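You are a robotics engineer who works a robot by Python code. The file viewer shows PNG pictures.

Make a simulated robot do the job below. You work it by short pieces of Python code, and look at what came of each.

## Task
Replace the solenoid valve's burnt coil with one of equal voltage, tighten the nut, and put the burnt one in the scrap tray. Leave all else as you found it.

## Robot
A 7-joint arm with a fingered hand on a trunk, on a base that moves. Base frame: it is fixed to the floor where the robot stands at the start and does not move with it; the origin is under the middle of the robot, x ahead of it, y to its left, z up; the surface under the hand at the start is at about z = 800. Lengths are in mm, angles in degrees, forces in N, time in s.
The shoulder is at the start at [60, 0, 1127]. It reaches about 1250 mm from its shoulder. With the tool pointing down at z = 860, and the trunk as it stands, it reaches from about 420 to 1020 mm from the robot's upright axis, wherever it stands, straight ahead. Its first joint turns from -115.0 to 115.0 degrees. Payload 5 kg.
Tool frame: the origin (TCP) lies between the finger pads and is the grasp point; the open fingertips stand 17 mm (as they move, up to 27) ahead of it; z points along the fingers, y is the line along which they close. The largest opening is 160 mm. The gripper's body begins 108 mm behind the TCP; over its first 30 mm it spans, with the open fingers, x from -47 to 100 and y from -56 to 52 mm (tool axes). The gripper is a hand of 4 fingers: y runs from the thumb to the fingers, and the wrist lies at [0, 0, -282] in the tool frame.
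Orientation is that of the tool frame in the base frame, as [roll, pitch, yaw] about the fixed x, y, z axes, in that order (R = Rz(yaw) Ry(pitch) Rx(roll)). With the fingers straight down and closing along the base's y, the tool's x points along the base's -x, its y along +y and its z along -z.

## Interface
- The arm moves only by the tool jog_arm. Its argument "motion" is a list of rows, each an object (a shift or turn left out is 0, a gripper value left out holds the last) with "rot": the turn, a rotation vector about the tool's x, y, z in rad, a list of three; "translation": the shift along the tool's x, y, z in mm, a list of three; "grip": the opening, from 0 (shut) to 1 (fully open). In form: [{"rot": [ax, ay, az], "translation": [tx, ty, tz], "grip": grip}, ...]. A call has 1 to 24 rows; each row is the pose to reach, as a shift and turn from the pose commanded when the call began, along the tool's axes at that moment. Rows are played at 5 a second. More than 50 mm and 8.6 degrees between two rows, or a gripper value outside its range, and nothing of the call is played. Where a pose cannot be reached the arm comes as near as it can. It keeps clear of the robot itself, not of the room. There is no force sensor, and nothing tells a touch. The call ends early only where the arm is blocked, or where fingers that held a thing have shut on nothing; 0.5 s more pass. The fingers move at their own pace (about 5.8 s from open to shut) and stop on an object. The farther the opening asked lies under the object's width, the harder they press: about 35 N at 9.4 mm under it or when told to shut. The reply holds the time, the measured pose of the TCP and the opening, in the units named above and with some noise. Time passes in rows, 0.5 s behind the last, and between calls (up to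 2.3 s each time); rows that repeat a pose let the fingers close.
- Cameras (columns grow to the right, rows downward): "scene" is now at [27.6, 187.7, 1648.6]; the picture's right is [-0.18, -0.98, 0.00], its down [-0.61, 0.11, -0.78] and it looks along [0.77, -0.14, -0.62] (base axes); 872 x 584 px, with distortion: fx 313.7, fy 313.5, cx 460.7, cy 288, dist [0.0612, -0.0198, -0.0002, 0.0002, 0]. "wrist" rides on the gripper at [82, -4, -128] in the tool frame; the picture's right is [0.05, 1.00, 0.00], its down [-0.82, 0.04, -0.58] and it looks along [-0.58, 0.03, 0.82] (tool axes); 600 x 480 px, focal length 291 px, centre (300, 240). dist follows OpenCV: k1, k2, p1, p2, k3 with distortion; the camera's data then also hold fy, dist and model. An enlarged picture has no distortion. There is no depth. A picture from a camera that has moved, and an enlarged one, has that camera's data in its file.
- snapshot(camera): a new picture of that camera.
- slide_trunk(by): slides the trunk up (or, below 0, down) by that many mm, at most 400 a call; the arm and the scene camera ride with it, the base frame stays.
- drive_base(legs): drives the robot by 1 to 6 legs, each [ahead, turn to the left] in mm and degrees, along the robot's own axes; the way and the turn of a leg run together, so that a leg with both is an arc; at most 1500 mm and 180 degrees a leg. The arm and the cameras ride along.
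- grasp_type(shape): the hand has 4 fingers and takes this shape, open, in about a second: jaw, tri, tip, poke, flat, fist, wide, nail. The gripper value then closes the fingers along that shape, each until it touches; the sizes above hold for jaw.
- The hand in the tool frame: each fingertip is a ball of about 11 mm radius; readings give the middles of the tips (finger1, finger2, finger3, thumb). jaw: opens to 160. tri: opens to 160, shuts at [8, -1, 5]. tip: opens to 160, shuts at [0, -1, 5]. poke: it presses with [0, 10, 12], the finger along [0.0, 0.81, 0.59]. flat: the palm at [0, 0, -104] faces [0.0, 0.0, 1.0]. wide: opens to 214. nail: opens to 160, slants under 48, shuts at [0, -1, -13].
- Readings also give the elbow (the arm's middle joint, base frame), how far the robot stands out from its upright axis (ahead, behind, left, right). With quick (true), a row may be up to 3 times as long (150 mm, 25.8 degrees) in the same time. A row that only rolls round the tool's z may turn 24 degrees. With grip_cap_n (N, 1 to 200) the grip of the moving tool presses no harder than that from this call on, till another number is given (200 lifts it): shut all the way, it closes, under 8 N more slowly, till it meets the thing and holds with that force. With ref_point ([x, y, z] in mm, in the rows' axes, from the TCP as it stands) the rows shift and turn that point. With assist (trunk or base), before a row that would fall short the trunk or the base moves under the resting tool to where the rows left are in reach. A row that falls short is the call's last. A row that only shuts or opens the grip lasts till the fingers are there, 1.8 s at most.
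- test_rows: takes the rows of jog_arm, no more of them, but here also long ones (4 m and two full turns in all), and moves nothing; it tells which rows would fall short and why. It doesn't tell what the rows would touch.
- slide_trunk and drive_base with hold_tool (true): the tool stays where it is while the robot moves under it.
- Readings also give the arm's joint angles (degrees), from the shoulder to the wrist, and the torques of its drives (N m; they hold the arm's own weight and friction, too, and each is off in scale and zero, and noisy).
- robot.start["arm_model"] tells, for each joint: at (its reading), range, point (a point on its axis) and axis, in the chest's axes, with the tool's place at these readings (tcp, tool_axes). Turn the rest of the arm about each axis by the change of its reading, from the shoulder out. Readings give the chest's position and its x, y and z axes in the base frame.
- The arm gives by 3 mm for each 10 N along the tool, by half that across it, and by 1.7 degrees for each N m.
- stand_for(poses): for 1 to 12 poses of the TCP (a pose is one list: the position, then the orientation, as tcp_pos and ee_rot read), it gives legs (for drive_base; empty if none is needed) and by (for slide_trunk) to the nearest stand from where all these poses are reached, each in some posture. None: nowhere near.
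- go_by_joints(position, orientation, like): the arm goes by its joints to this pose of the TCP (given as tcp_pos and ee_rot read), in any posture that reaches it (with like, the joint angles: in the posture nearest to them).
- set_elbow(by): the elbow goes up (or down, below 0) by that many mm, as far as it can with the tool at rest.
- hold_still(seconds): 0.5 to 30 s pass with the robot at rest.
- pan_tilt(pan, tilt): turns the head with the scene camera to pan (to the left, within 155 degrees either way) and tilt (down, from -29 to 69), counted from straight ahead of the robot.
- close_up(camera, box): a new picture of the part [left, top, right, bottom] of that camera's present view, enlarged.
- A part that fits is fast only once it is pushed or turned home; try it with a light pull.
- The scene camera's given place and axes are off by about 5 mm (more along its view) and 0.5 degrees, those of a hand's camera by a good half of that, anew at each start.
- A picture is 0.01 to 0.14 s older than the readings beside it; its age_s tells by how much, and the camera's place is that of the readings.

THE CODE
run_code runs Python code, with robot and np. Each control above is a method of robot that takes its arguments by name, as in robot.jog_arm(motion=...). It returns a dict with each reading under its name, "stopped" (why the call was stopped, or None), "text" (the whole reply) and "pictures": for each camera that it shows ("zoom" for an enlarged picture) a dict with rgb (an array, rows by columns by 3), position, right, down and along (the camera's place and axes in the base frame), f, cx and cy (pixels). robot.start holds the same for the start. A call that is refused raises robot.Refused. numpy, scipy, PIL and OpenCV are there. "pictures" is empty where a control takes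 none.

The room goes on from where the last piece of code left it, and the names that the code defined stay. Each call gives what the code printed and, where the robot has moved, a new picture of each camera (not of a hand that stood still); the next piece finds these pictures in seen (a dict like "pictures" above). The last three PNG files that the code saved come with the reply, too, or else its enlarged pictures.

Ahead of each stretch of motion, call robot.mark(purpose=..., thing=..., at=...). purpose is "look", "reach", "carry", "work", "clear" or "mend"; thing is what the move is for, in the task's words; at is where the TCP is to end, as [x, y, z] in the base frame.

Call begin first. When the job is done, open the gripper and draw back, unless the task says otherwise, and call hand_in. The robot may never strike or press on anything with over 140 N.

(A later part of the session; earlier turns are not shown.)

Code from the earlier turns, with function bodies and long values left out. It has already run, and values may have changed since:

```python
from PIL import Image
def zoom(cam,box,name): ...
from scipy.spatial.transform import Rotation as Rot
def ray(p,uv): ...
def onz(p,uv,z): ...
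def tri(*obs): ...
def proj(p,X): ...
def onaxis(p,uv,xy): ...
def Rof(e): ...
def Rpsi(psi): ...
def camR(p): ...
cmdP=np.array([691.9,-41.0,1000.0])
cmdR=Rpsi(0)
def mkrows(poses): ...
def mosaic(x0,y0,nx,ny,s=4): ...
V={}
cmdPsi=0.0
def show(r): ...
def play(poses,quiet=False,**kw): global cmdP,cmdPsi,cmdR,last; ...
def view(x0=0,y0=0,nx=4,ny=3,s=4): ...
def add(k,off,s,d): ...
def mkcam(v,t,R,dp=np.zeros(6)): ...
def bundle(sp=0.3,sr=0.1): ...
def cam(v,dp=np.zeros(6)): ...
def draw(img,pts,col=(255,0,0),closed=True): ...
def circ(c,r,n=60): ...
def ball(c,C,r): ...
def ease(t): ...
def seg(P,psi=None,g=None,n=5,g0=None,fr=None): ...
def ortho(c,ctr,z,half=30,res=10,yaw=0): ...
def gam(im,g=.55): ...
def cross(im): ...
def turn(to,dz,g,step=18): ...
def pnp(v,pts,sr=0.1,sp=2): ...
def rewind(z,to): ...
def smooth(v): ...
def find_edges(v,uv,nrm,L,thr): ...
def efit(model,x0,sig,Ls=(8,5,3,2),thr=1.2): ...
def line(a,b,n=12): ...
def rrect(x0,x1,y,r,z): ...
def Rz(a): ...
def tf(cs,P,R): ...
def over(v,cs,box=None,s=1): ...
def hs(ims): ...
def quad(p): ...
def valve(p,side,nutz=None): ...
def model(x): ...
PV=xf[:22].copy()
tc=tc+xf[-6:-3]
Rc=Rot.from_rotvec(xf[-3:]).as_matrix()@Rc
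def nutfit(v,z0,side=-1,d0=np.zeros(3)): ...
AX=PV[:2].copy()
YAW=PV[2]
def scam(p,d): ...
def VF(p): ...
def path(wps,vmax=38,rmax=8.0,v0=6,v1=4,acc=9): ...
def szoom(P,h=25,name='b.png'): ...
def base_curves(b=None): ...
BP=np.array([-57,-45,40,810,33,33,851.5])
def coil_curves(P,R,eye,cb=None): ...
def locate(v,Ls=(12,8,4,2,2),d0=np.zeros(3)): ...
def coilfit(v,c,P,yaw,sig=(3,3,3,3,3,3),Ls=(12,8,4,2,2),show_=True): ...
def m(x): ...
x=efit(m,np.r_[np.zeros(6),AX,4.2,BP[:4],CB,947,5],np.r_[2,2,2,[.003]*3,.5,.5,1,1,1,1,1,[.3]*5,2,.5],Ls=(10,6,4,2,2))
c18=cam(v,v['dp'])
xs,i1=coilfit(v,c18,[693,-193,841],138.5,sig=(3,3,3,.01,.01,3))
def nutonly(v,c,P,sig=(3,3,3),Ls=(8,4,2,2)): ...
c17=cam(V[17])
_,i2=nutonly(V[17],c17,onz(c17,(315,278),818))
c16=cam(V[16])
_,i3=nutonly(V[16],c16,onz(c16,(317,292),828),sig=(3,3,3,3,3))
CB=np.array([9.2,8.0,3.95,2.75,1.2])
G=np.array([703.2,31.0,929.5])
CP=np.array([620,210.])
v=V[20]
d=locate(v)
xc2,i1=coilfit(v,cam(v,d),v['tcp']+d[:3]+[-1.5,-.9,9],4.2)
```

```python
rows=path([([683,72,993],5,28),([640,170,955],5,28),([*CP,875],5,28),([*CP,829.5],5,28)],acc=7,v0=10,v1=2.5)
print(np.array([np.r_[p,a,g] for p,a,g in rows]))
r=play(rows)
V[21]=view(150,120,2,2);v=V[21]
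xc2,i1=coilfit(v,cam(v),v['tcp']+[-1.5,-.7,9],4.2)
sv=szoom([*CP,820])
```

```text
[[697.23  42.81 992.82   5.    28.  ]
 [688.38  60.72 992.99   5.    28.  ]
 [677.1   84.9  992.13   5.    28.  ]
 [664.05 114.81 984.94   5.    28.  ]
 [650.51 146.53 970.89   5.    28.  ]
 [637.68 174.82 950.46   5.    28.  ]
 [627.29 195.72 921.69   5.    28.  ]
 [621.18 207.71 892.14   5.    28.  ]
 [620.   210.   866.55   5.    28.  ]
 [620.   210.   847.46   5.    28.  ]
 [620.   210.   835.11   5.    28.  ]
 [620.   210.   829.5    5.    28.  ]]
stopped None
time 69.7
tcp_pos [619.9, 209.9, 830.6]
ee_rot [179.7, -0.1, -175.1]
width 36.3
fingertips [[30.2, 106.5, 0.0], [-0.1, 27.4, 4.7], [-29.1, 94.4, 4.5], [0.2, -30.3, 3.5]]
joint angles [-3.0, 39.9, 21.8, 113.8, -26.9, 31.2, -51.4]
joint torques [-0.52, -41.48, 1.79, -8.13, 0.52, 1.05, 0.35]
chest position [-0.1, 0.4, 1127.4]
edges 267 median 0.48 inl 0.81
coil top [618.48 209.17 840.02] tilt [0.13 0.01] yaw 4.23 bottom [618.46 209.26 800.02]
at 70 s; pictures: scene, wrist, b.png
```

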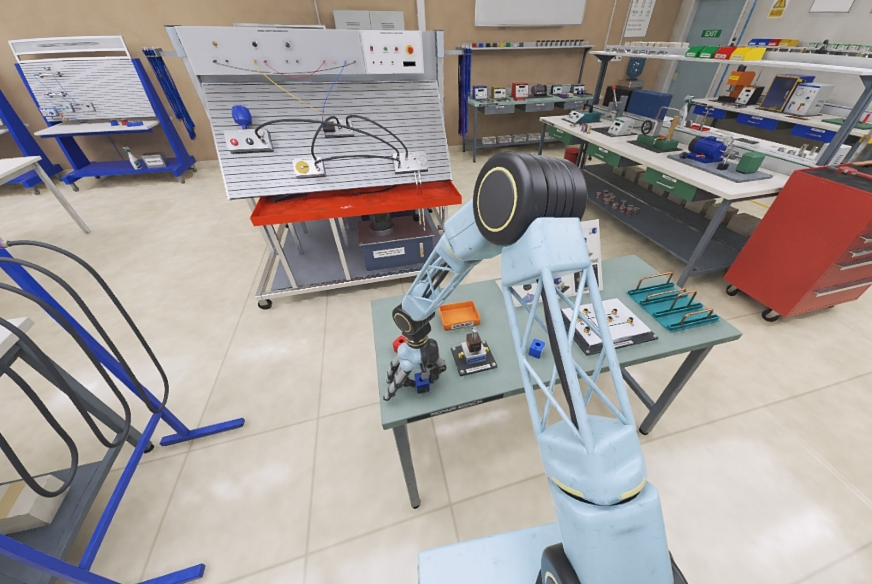

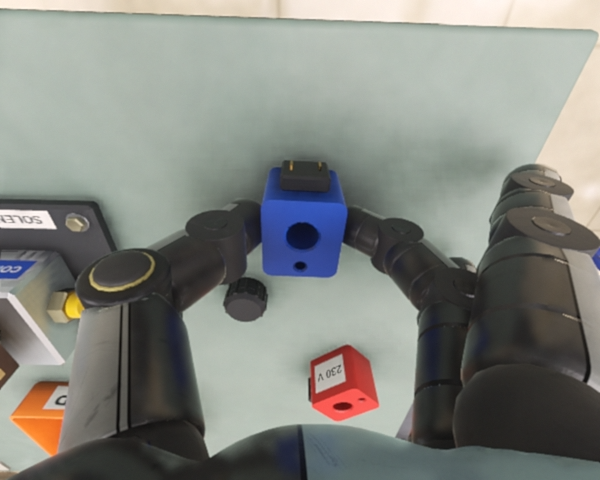

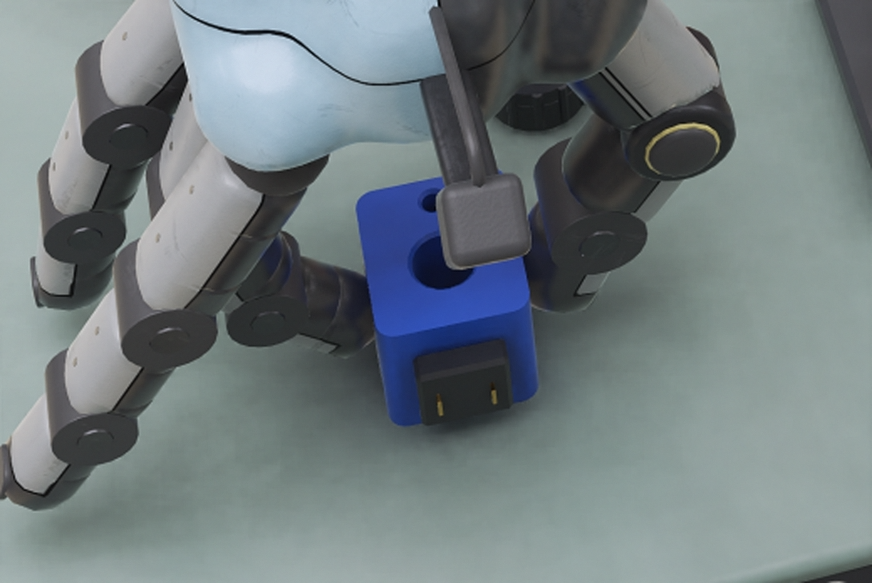

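```python
robot.mark(purpose='clear',thing='upper (good) coil',at=[*CP.tolist(),870])
r=play([(cmdP,5,56)],quiet=True)
V[22]=view(150,120,2,2);v=V[22]
xpark,i1=coilfit(v,cam(v),v['tcp']+[-1.5,-.7,9],4.2);print(xpark[:3]-v['tcp'])
G2=np.array([703.2,30.6,889.5])
robot.mark(purpose='reach',thing='burnt coil',at=G2.tolist())
rows=path([(cmdP+[0,0,40],5,60),([632,185,945],5.3,60),([668,108,988],5.6,60),([696,46,985],YAW,60),([*G2[:2],945],YAW,60),(G2,YAW,54)],acc=7,v1=3)
print(np.array([np.r_[p,a,g] for p,a,g in rows]))
r=play(rows)
V[23]=view(150,40,2,2);v=V[23]
d=locate(v);xc,i1=coilfit(v,cam(v,d),[*AX,897.8],YAW)
Image.fromarray(v['rgb']).save('a.png')
sv=szoom([*AX,900])
```

```text
edges 267 median 0.26 inl 0.79
coil top [618.39 210.18 840.47] tilt [0.04 0.07] yaw 4.19 bottom [618.34 210.21 800.47]
[-1.11 -0.72 10.37]
[[620.   210.   838.65   5.    60.  ]
 [620.   210.   854.29   5.    60.  ]
 [620.14 209.71 876.44   5.    60.  ]
 [622.85 204.09 904.34   5.09  60.  ]
 [629.25 190.75 935.89   5.25  60.  ]
 [639.99 168.12 962.26   5.39  60.  ]
 [653.51 139.28 980.18   5.49  60.  ]
 [668.45 107.03 988.     5.6   60.  ]
 [683.52  73.65 987.26   5.77  60.  ]
 [698.04  41.6  981.61   5.87  60.  ]
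 [702.93  31.17 952.16   5.87  60.  ]
 [703.2   30.6  926.76   5.87  59.11]
 [703.2   30.6  907.84   5.87  56.84]
 [703.2   30.6  895.42   5.87  54.95]
 [703.2   30.6  889.5    5.87  54.  ]]
stopped None
time 75.4
tcp_pos [704.3, 29.0, 888.3]
ee_rot [-179.8, 0.0, -173.9]
width 53.6
fingertips [[30.6, 124.3, -14.1], [0.4, 36.9, 5.8], [-30.0, 124.2, -14.3], [0.3, -40.2, 4.3]]
joint angles [15.7, 38.2, 24.1, 106.3, -23.2, 40.4, -74.3]
joint torques [-0.13, -44.41, 3.17, -11.46, 0.4, 0.48, 0.3]
chest position [-0.1, 0.4, 1127.3]
edges 110 median 0.02 inl 0.99
true tcp [704.06  29.24 889.08] read [704.3  29.  888.3] cmd [703.2  30.6 889.5] rot [ 0.01  0.   -0.06]
edges 215 median 0.27 inl 0.89
coil top [701.81  29.72 897.57] tilt [ 0.04 -0.12] yaw 5.36 bottom [701.89  29.75 857.57]
at 75 s; pictures: scene, wrist, a.png, b.png
```

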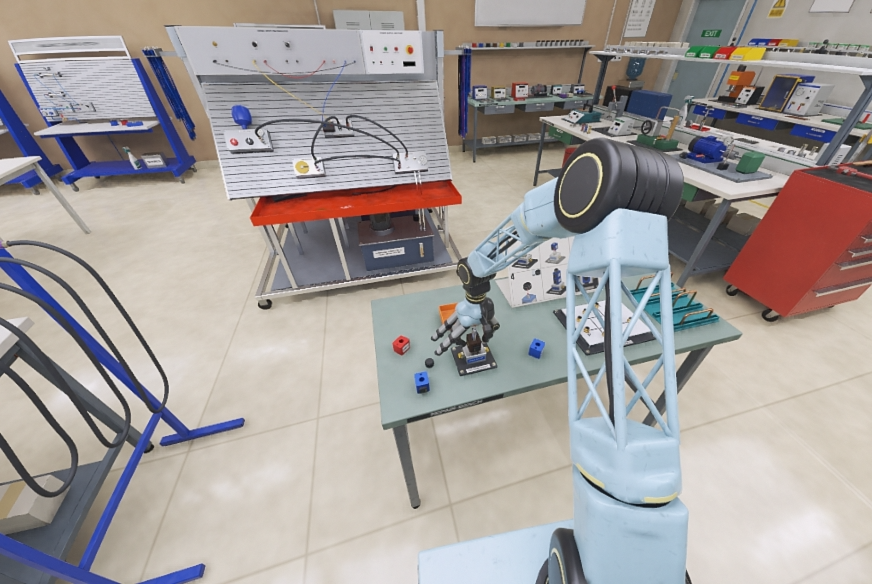

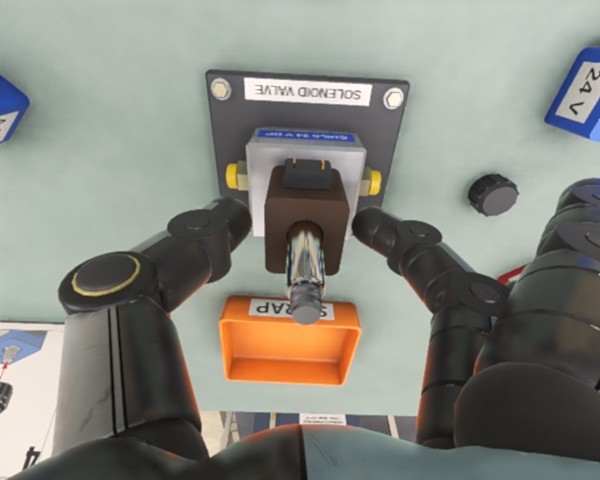

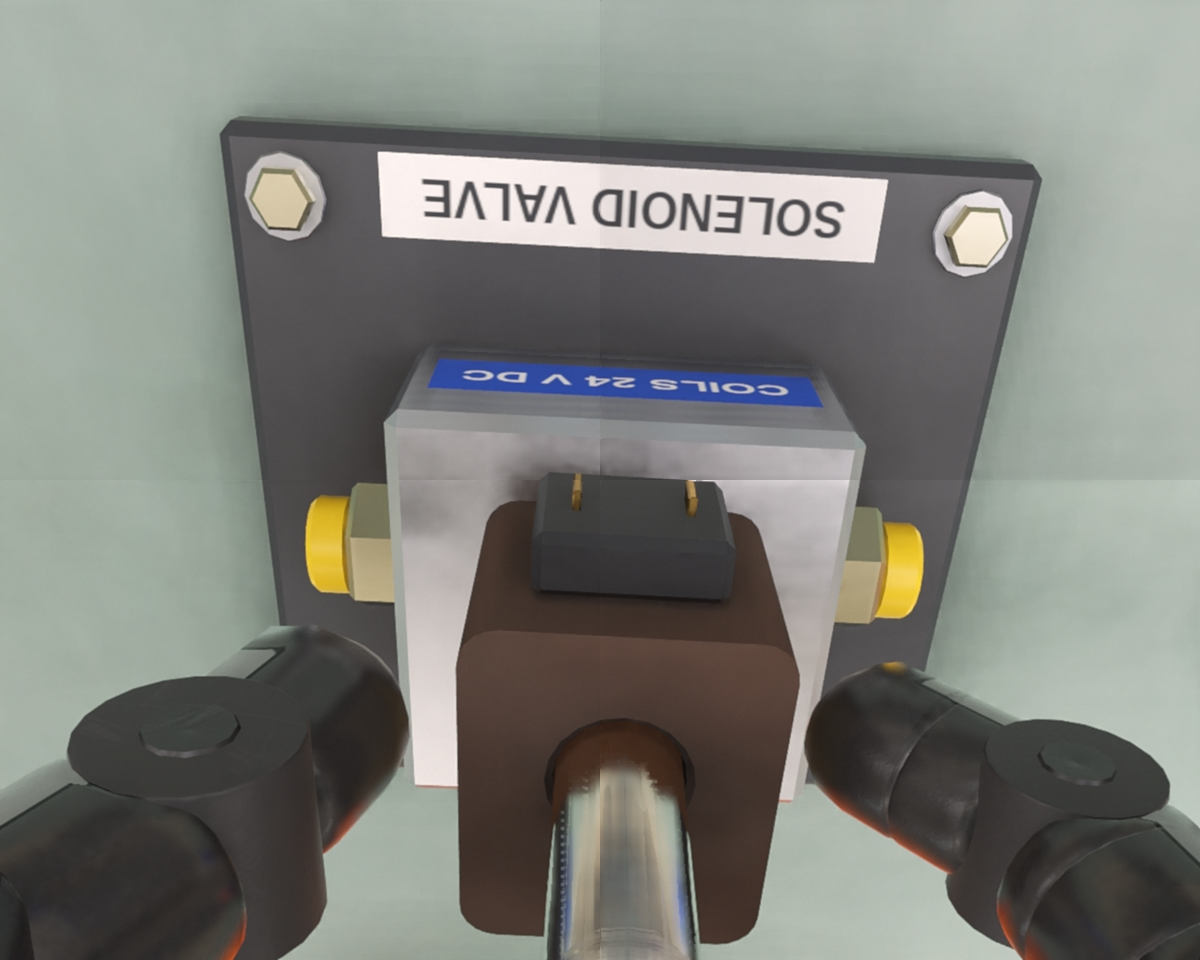

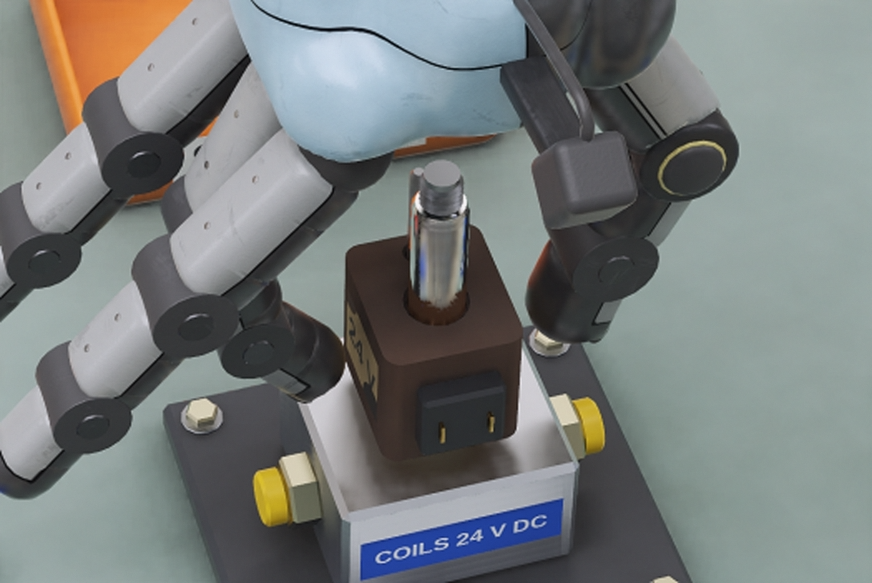

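```python
print('pin top',onaxis(sv,(417,172),VF([19,0,0])[:2]))
TP=np.array([903,44.])
robot.mark(purpose='carry',thing='burnt coil',at=[*TP.tolist(),835])
G2=G2+[0,0.4,0]
r=play([(G2,YAW,47),(G2,YAW,28)],grip_cap_n=25)
r=play(path([(G2+[0,0,104],YAW,28)],vmax=14,v0=3,acc=3,v1=8))
V[24]=view(150,40,2,3);v=V[24]
d=locate(v);xc2,i1=coilfit(v,cam(v,d),v['tcp']+d[:3]+[-1.8,-.5,9],5.5)
Image.fromarray(v['rgb']).save('a.png')
sv=szoom([*AX,930])
```

```text
pin top (array([720.72,  31.93, 928.84]), np.float64(0.3631256424792134))
stopped None
time 77.2
tcp_pos [705.2, 29.9, 887.7]
ee_rot [-179.9, 0.0, -174.0]
width 36.1
fingertips [[31.1, 107.8, -2.4], [-0.1, 26.8, 5.9], [-29.5, 107.7, -1.4], [0.2, -30.1, 2.6]]
joint angles [15.7, 38.1, 24.1, 106.3, -23.1, 40.4, -74.3]
joint torques [-0.87, -44.81, 3.22, -12.89, 0.25, 0.74, 0.27]
chest position [-0.0, 0.4, 1127.3]
stopped None
time 79.7
tcp_pos [703.2, 31.7, 992.7]
ee_rot [-179.9, 0.0, -174.0]
width 35.1
fingertips [[29.8, 93.7, 3.6], [-0.1, 26.8, 5.9], [-29.7, 95.4, 4.3], [0.0, -29.7, 3.4]]
joint angles [19.6, 30.7, 29.2, 103.9, -19.0, 50.3, -77.5]
joint torques [-1.22, -40.96, 2.5, -14.36, 0.24, 0.68, 0.36]
chest position [0.2, 0.4, 1127.1]
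edges 168 median 0.01 inl 1.0
true tcp [704.28  30.15 993.5 ] read [703.2  31.7 992.7] cmd [703.2  31.  993.5] rot [-0.02 -0.    0.01]
edges 267 median 0.49 inl 0.78
coil top [ 701.97   29.3  1001.87] tilt [-0.34 -0.23] yaw 5.59 bottom [702.16  29.08 961.87]
at 80 s; pictures: scene, wrist, a.png, b.png
```

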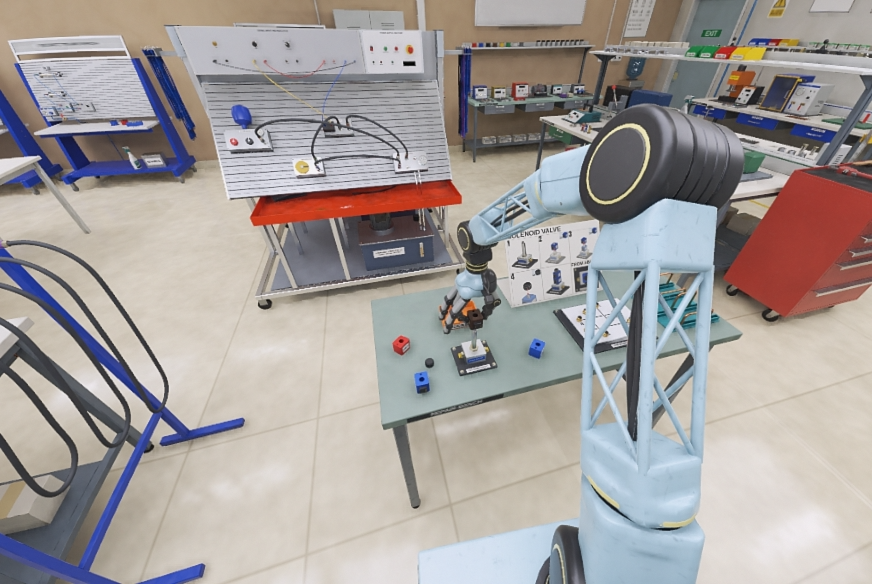

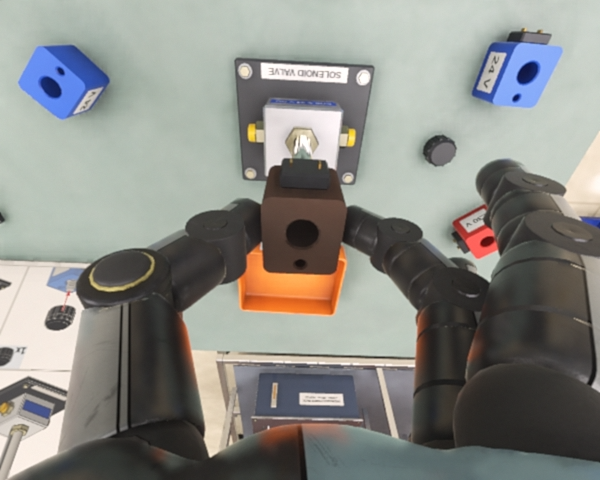

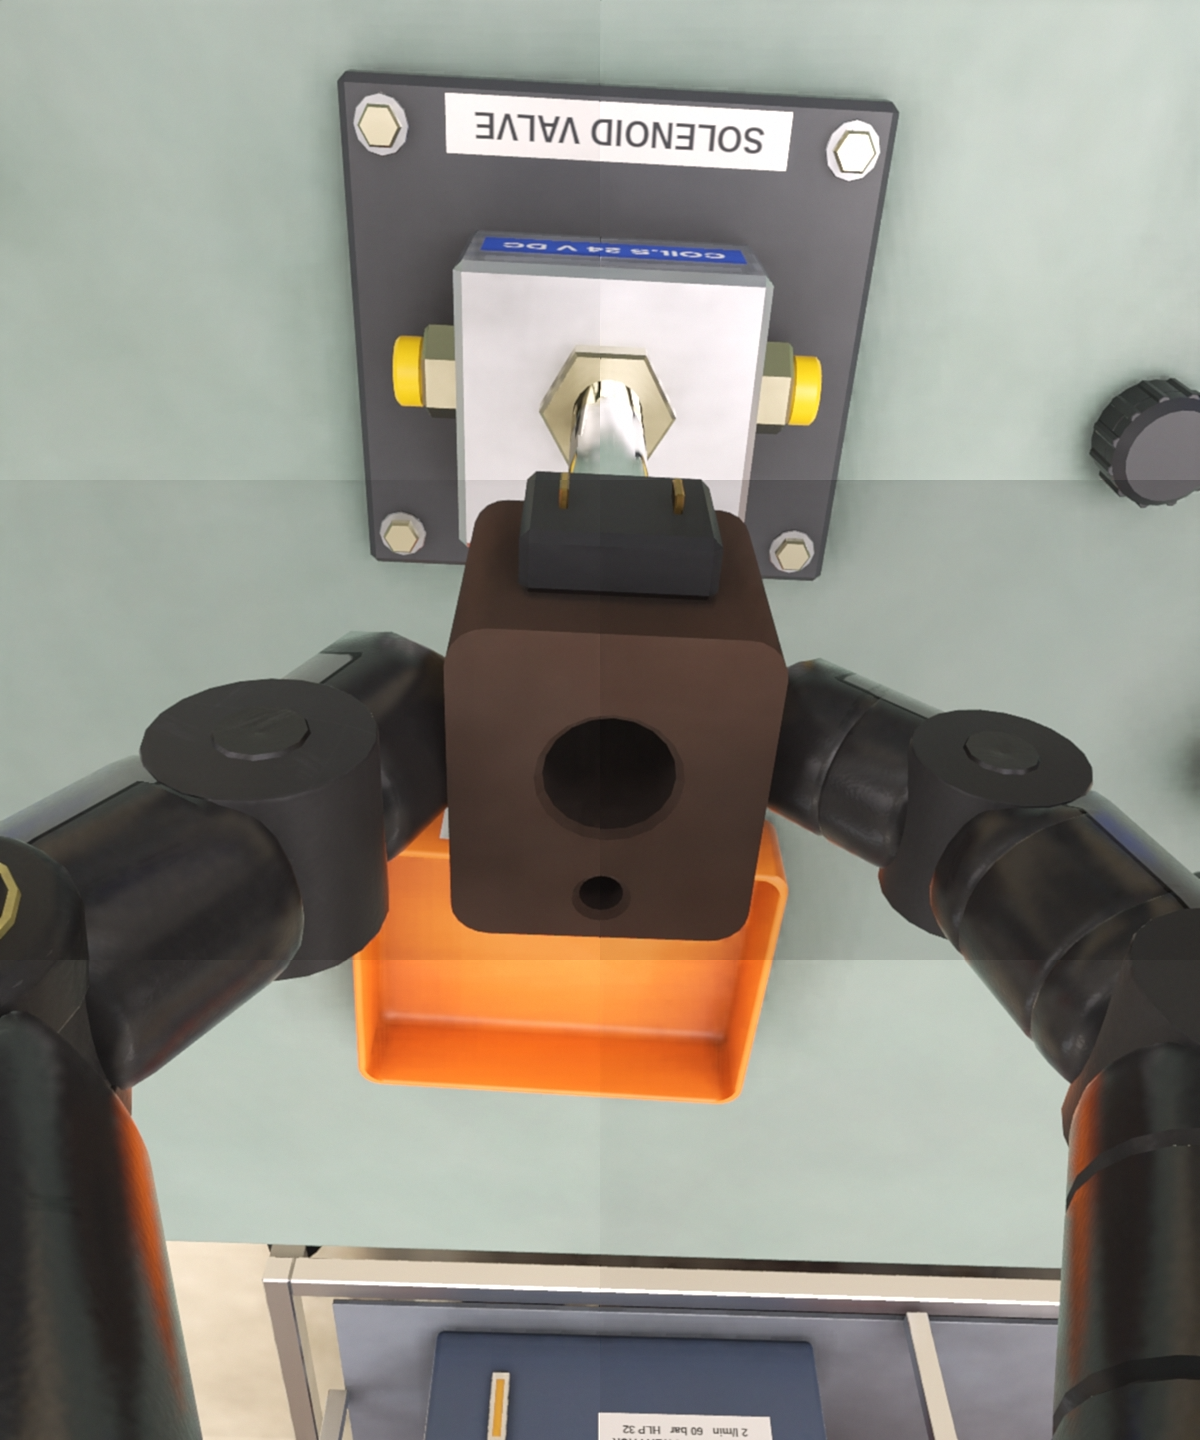

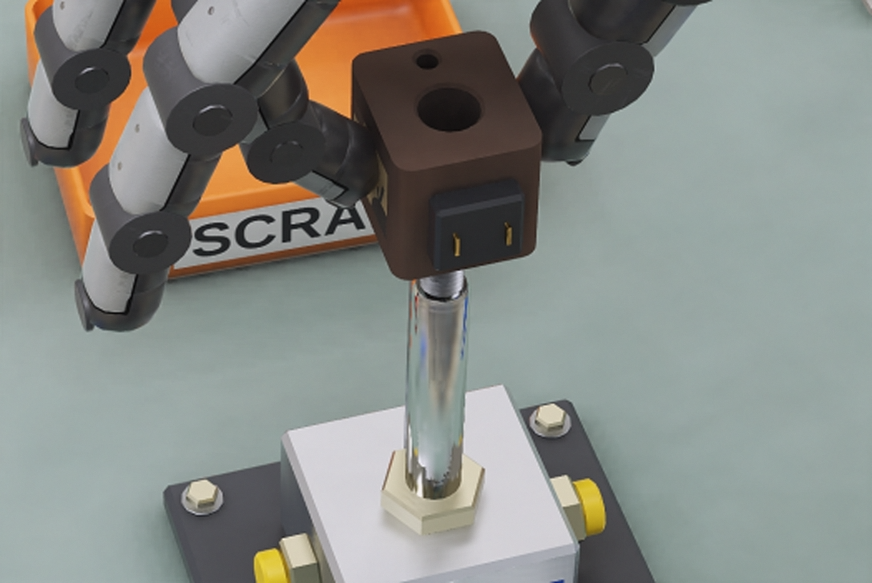

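```python
c=cam(v,v['dp'])
def toolpt(v,uv,x):
    d=Rc@np.array([(uv[0]-v['cx'])/v['f'],(uv[1]-v['cy'])/v['f'],1]);return tc+d*(x-tc[0])/d[0]
print('thumb joint',toolpt(v,(258,737),13),toolpt(v,(141,748),13),toolpt(v,(270,680),13))
print('finger joint',toolpt(v,(1003,755),11),toolpt(v,(1092,772),11),toolpt(v,(990,710),11))
print('thumb back',toolpt(v,(352,632),0),toolpt(v,(283,678),0),'finger back',toolpt(v,(815,659),0),toolpt(v,(945,712),0))
V['24w']=view(0,0,4,3);c=cam(V['24w'],v['dp'])
xpark,i1=coilfit(V['24w'],c,[618.4,209.5,840],4.2,sig=(3,3,3,.01,.01,3))
xs,i2=coilfit(V['24w'],c,xs[:3],139,sig=(3,3,3,.01,.01,3))
def tray(x): return tf([rrect(-x[4],x[4],x[5],7,0),rrect(-x[4]+2.5,x[4]-2.5,x[5]-2.5,4.5,0)],x[:3],Rz(x[3]))
cams=[(V[0],cam(V[0])),(V[1],cam(V[1])),(V[2],cam(V[2])),(V['24w'],c)]
m=lambda x:[(vv,[proj(cc,q) for q in tray(x)]) for vv,cc in cams]
xt=efit(m,[903,44,833,4.5,54,70],[3,3,3,2,3,3],Ls=(8,5,3,2),thr=3);print(xt)
Image.fromarray(hs([over(vv,cs) for vv,cs in m(xt)[:2]])).save('a.png')
```

```text
thumb joint [ 13.   -40.21 -18.02] [ 13.   -52.08 -21.1 ] [ 13.   -41.78  -5.4 ]
finger joint [ 11.    45.24 -12.68] [ 11.    54.82 -15.6 ] [11.   46.56 -2.34]
thumb back [  0.   -39.56  32.49] [  0.   -46.77  17.69] finger back [ 0.   31.16 29.84] [ 0.   47.65 15.48]
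edges 331 median 0.25 inl 0.95
coil top [620.04 209.57 839.78] tilt [ 0. -0.] yaw 4.11 bottom [620.04 209.58 799.78]
edges 351 median 0.25 inl 0.96
coil top [ 692.22 -192.28  839.51] tilt [-0.  0.] yaw 139.12 bottom [ 692.22 -192.28  799.51]
edges 677 median 0.33 inl 0.89
[902.13  44.41 834.6    3.67  54.61  69.85]
at 80 s; pictures: a.png
```

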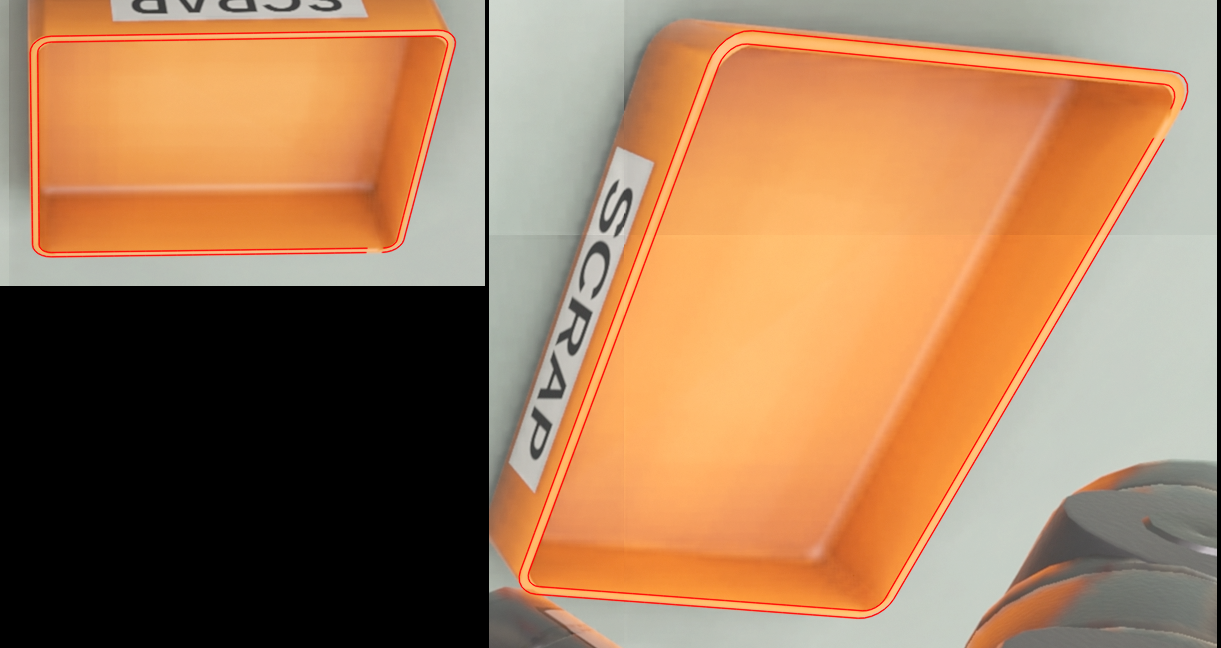

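```python
TP=np.array([902,45.])
rows=path([([755,34,993],5.5,28),([860,42,955],4.3,28),([*TP,880],3.7,28),([*TP,834],3.7,28)],acc=6,v0=10,v1=2.5)
print(robot.test_rows(motion=mkrows([(p,Rpsi(a),g/160) for p,a,g in rows]))['text'])
r=play(rows)
V[25]=view(150,120,2,2);v=V[25]
xc2,i1=coilfit(v,cam(v),v['tcp']+[-2.3,-.7,8.4],3.4);print(xc2[:3]-v['tcp'])
sv=szoom([*TP,820],30)
sv2=szoom([*AX,900],name='c.png')
```

```text
every row is in reach
fingertips at the last pose, as now bent (base frame): [[866.0, 137.0, 830.0], [900.0, 72.0, 828.0], [926.0, 142.0, 830.0], [904.0, 15.0, 830.0]]
stopped None
time 82.6
tcp_pos [902.6, 45.5, 834.0]
ee_rot [-179.9, 0.0, -176.0]
width 35.2
fingertips [[29.8, 93.7, 3.6], [-0.1, 26.8, 5.9], [-29.7, 95.4, 4.3], [0.0, -29.7, 3.4]]
joint angles [9.0, 60.2, 22.9, 68.3, -24.2, 56.0, -77.0]
joint torques [0.22, -56.18, 3.22, -13.73, 0.28, 0.43, 0.28]
chest position [-0.1, 0.4, 1127.2]
edges 266 median 0.26 inl 0.83
coil top [900.19  44.62 842.73] tilt [ 0.04 -0.12] yaw 3.58 bottom [900.27  44.65 802.73]
[-2.41 -0.88  8.73]
at 83 s; pictures: scene, wrist, b.png, c.png
```

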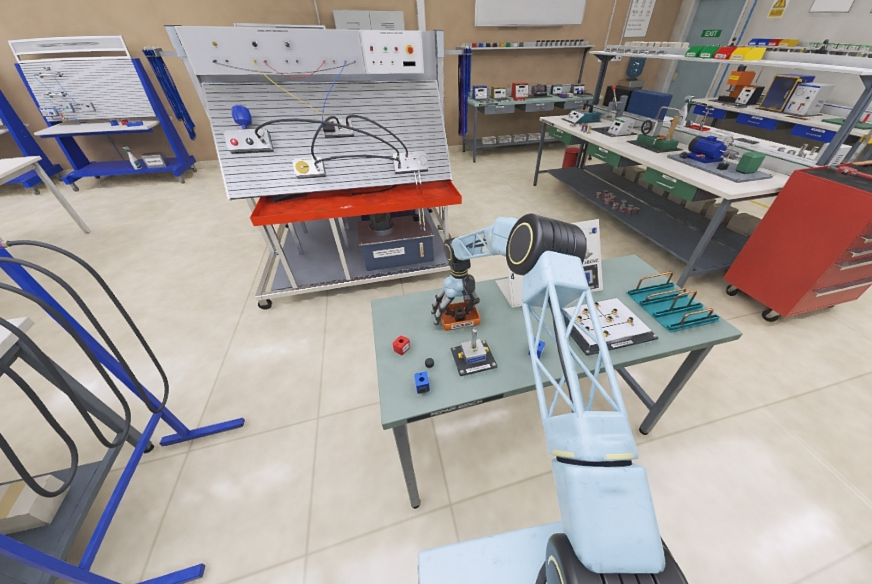

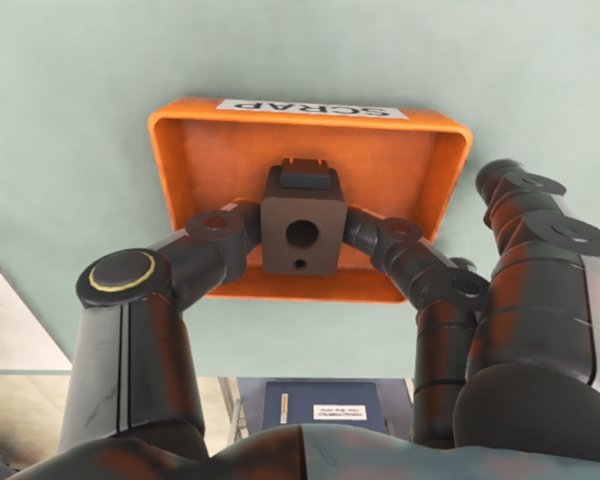

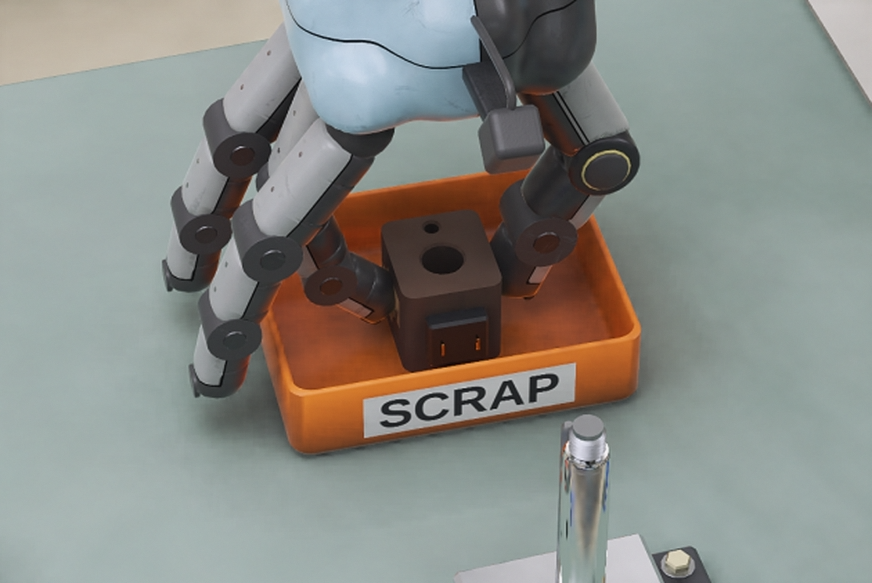

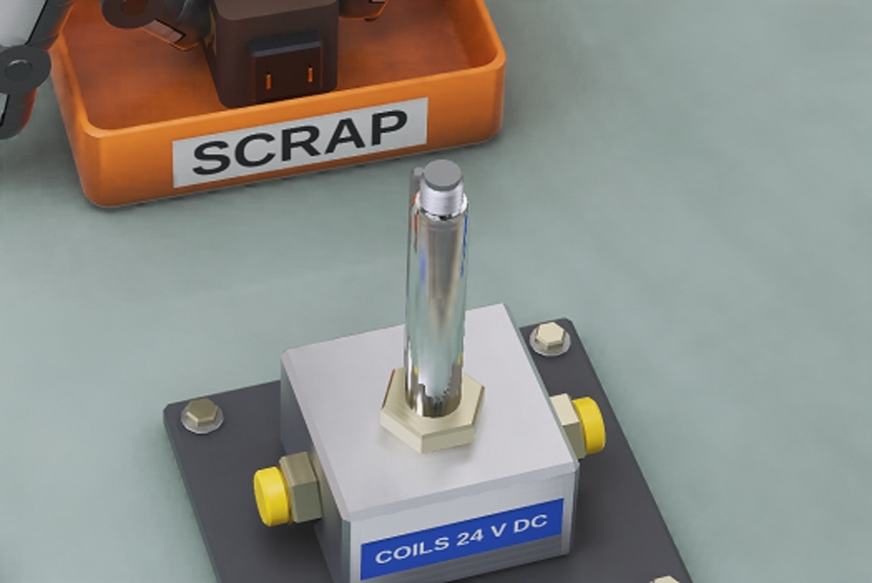

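```python
robot.mark(purpose='clear',thing='burnt coil',at=[*TP.tolist(),880])
r=play([(cmdP,cmdPsi,52)],quiet=True)
psiS=139.05-180
GS=np.r_[xs[:2],831.0]+Rz(139.05)@[1.5,-0.6,0]
robot.mark(purpose='reach',thing='new 24 V coil',at=GS.tolist())
rows=path([(cmdP+[0,0,42],3.7,52),([860,-20,915],-8,62),([745,-150,915],-33,64),([*GS[:2],880],psiS,64),(GS,psiS,54)],acc=7,v1=3)
print(np.array([np.r_[p,a,g] for p,a,g in rows]))
r=play(rows)
V[26]=view(150,120,2,2);v=V[26]
xc2,i1=coilfit(v,cam(v),xs[:3],139);print(v['R'].T@(xc2[:3]-v['tcp']))
Image.fromarray(v['rgb']).save('a.png')
sv=szoom([*TP,820],30)
```

```text
[[ 902.     45.    843.43    3.7    52.  ]
 [ 902.     45.    859.61    3.7    52.  ]
 [ 901.09   43.5   882.25    3.43   52.32]
 [ 889.09   24.01  900.59   -0.04   56.14]
 [ 870.78   -4.47  912.62   -5.16   60.65]
 [ 849.05  -34.62  915.    -10.73   62.42]
 [ 825.84  -63.9   915.    -16.29   63.09]
 [ 801.6   -92.32  915.    -21.78   63.56]
 [ 776.25 -119.77  915.    -27.12   63.87]
 [ 749.55 -145.88  915.    -32.2    64.  ]
 [ 721.35 -169.05  908.67  -36.7    64.  ]
 [ 697.99 -186.22  893.03  -40.05   64.  ]
 [ 691.48 -190.84  869.39  -40.95   62.88]
 [ 691.48 -190.84  849.83  -40.95   58.58]
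 [ 691.48 -190.84  837.03  -40.95   55.44]
 [ 691.48 -190.84  831.    -40.95   54.  ]]
stopped None
time 88.0
tcp_pos [692.6, -192.7, 830.0]
ee_rot [179.8, -0.1, 139.2]
width 53.9
fingertips [[29.4, 121.8, -13.7], [0.0, 36.5, 5.7], [-30.1, 124.5, -15.2], [0.4, -40.3, 3.9]]
joint angles [27.1, 42.8, 13.3, 103.9, -15.4, 35.0, -53.7]
joint torques [-0.44, -46.9, 1.49, -11.18, 0.39, 0.47, 0.29]
chest position [-0.1, 0.2, 1127.0]
edges 286 median 0.26 inl 0.83
coil top [ 694.29 -191.8   839.36] tilt [-0.02  0.1 ] yaw 139.12 bottom [ 694.35 -191.83  799.36]
[-0.67  1.82 -9.36]
at 88 s; pictures: scene, wrist, a.png, b.png
```

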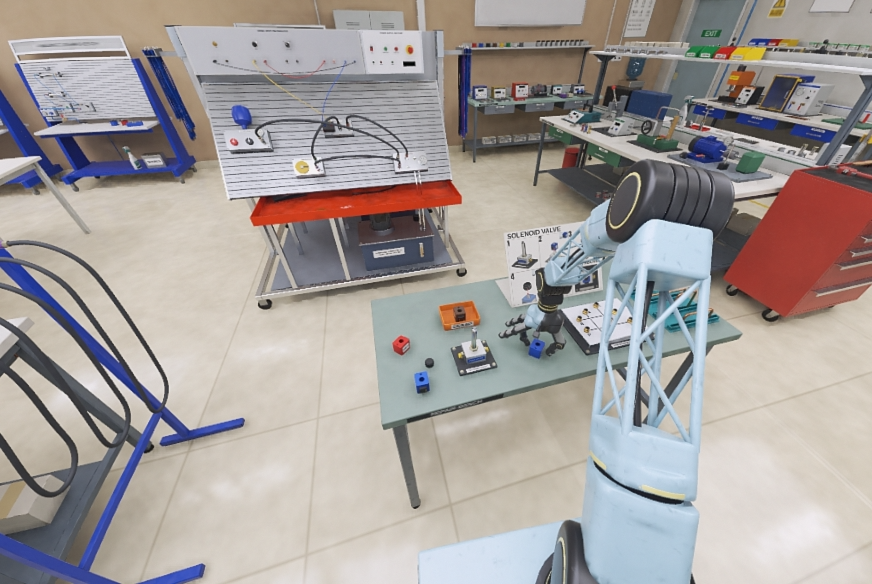

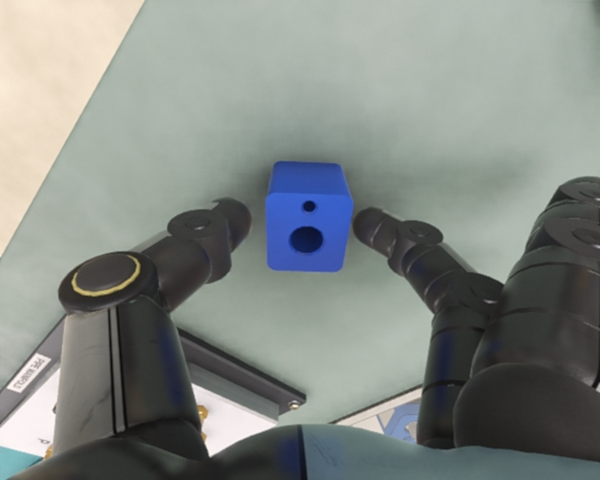

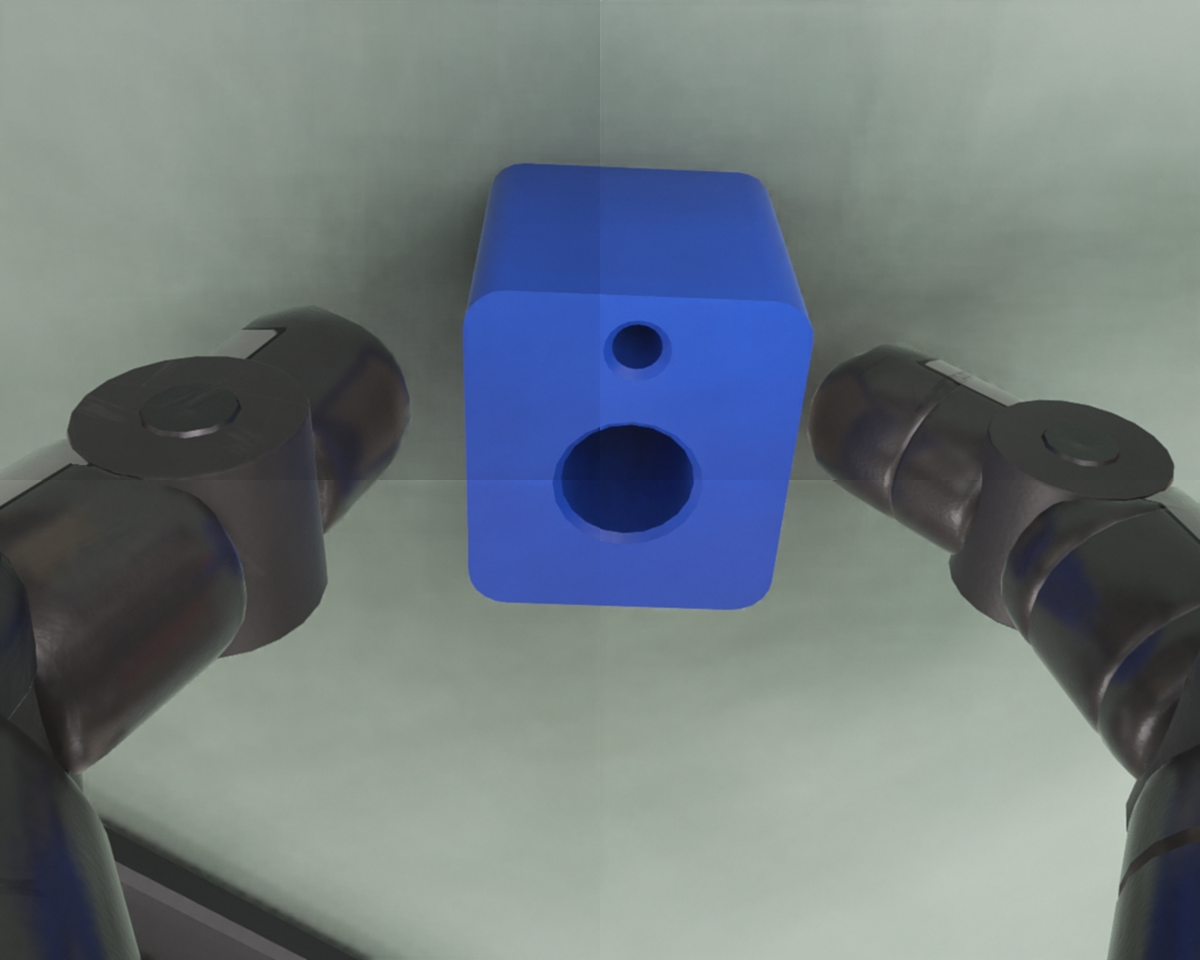

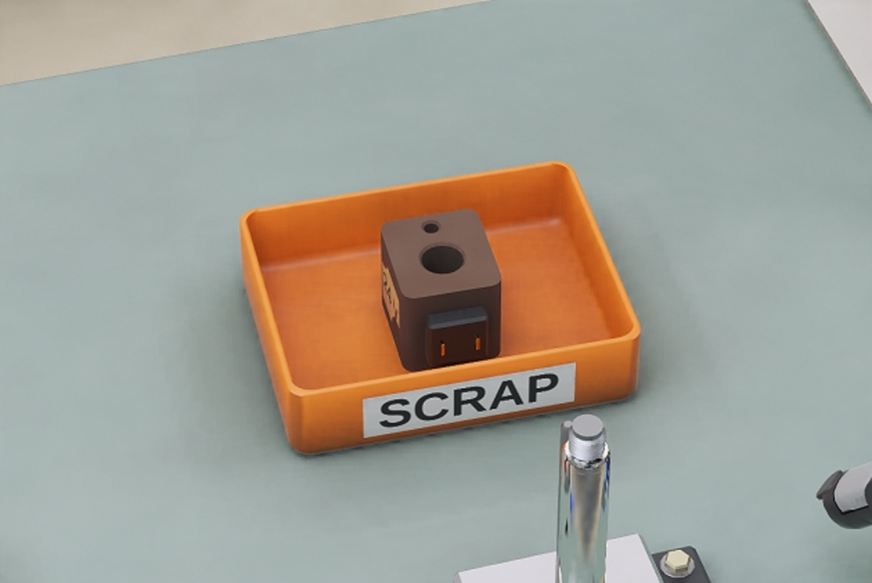

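```python
GS2=cmdP+cmdR@[0.8,2.5,0]
r=play([(GS2,psiS,48),(GS2,psiS,28)],grip_cap_n=25)
V[27]=view(150,120,2,2);v=V[27]
def inhand(v,x,dp=np.zeros(6)):
    R=Rot.from_rotvec(dp[3:]).as_matrix()@v['R'];p=R.T@(x[:3]-v['tcp']-dp[:3]);Q=R.T@Rz(x[5])@Rof([x[3],x[4],0])
    print('in hand',p,'axis',Q[:,2]*57.3,'x',Q[:,0]*57.3);return p,Q
xc2,i1=coilfit(v,cam(v),v['tcp']+v['R']@[-1.5,-.7,-9.3],139);hp,hQ=inhand(v,xc2)
psiV=YAW-180
A=np.r_[AX,1000]-Rpsi(psiV)@hp
robot.mark(purpose='carry',thing='new 24 V coil',at=[A[0],A[1],888])
rows=path([(cmdP+[0,0,25],psiS,28),([695,-170,930],-78,28),([700,-90,995],-122,28),([A[0],A[1]-22,1000],-165,28),(A,psiV,28)],acc=6,v1=3,rmax=8.2)
print(np.array([np.r_[p,a,g] for p,a,g in rows]))
r=play(rows)
V[28]=view(150,40,2,2);v=V[28]
d=locate(v);xc2,i1=coilfit(v,cam(v,d),v['tcp']+d[:3]+v['R']@hp,YAW);inhand(v,xc2,d);print(AX)
Image.fromarray(v['rgb']).save('a.png')
sv=szoom([*AX,950])
```

```text
stopped None
time 89.6
tcp_pos [693.5, -191.0, 829.1]
ee_rot [179.8, -0.1, 139.2]
width 36.8
fingertips [[30.3, 111.4, -3.4], [-0.5, 26.8, 4.7], [-30.0, 105.7, -0.1], [0.2, -29.0, 3.3]]
joint angles [26.8, 42.9, 13.3, 103.8, -15.4, 35.0, -53.5]
joint torques [-0.52, -49.03, 0.58, -11.6, 0.39, 0.59, 0.3]
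chest position [-0.0, 0.2, 1127.0]
edges 287 median 0.26 inl 0.82
coil top [ 694.52 -191.69  839.29] tilt [0.47 0.05] yaw 139.15 bottom [ 694.33 -191.96  799.29]
in hand [ -1.2    0.17 -10.19] axis [  0.15   0.67 -57.3 ] x [57.3   0.05  0.15]
[[ 692.51 -188.43  839.54  -40.95   28.  ]
 [ 692.51 -188.43  853.54  -40.95   28.  ]
 [ 692.71 -187.19  872.94  -44.2    28.  ]
 [ 693.19 -183.99  889.73  -52.02   28.  ]
 [ 693.69 -180.48  902.54  -59.85   28.  ]
 [ 694.22 -176.54  914.2   -67.67   28.  ]
 [ 694.8  -171.83  925.93  -75.5    28.  ]
 [ 695.5  -164.79  939.44  -83.32   28.  ]
 [ 696.37 -153.71  954.27  -91.15   28.  ]
 [ 697.35 -139.32  968.91  -98.97   28.  ]
 [ 698.35 -122.81  981.67 -106.8    28.  ]
 [ 699.28 -105.59  990.88 -114.63   28.  ]
 [ 700.04  -89.09  995.1  -122.45   28.  ]
 [ 700.73  -72.61  996.63 -130.28   28.  ]
 [ 701.43  -55.21  997.89 -138.1    28.  ]
 [ 702.07  -37.17  998.88 -145.93   28.  ]
 [ 702.58  -18.75  999.58 -153.75   28.  ]
 [ 702.88   -0.17  999.96 -161.58   28.  ]
 [ 702.92   15.87  998.08 -168.34   28.  ]
 [ 702.92   25.3   992.66 -172.23   28.  ]
 [ 702.92   29.93  989.81 -174.13   28.  ]]
stopped None
time 94.2
tcp_pos [701.6, 31.9, 987.3]
ee_rot [-179.8, -0.1, 5.9]
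width 36.3
fingertips [[30.9, 99.7, 2.5], [0.2, 28.1, 6.4], [-29.9, 107.4, -1.3], [0.2, -29.0, 3.3]]
joint angles [-14.0, 28.7, -14.6, 104.2, 9.7, 48.2, 78.7]
joint torques [-0.26, -43.25, -4.62, -15.21, 0.16, 0.44, 0.13]
chest position [0.1, 0.6, 1127.0]
edges 132 median 0.25 inl 1.0
true tcp [703.15  31.54 988.39] read [701.6  31.9 987.3] cmd [702.92  29.93 989.81] rot [ 0.01 -0.01 -0.04]
edges 287 median 0.25 inl 0.82
coil top [702.03  30.98 998.6 ] tilt [1.02 0.19] yaw 5.79 bottom [701.82  31.68 958.61]
in hand [ -1.16   0.4  -10.21] axis [  0.3    0.81 -57.29] x [57.3   0.07  0.3 ]
[701.74  29.63]
at 94 s; pictures: scene, wrist, a.png, b.png
```

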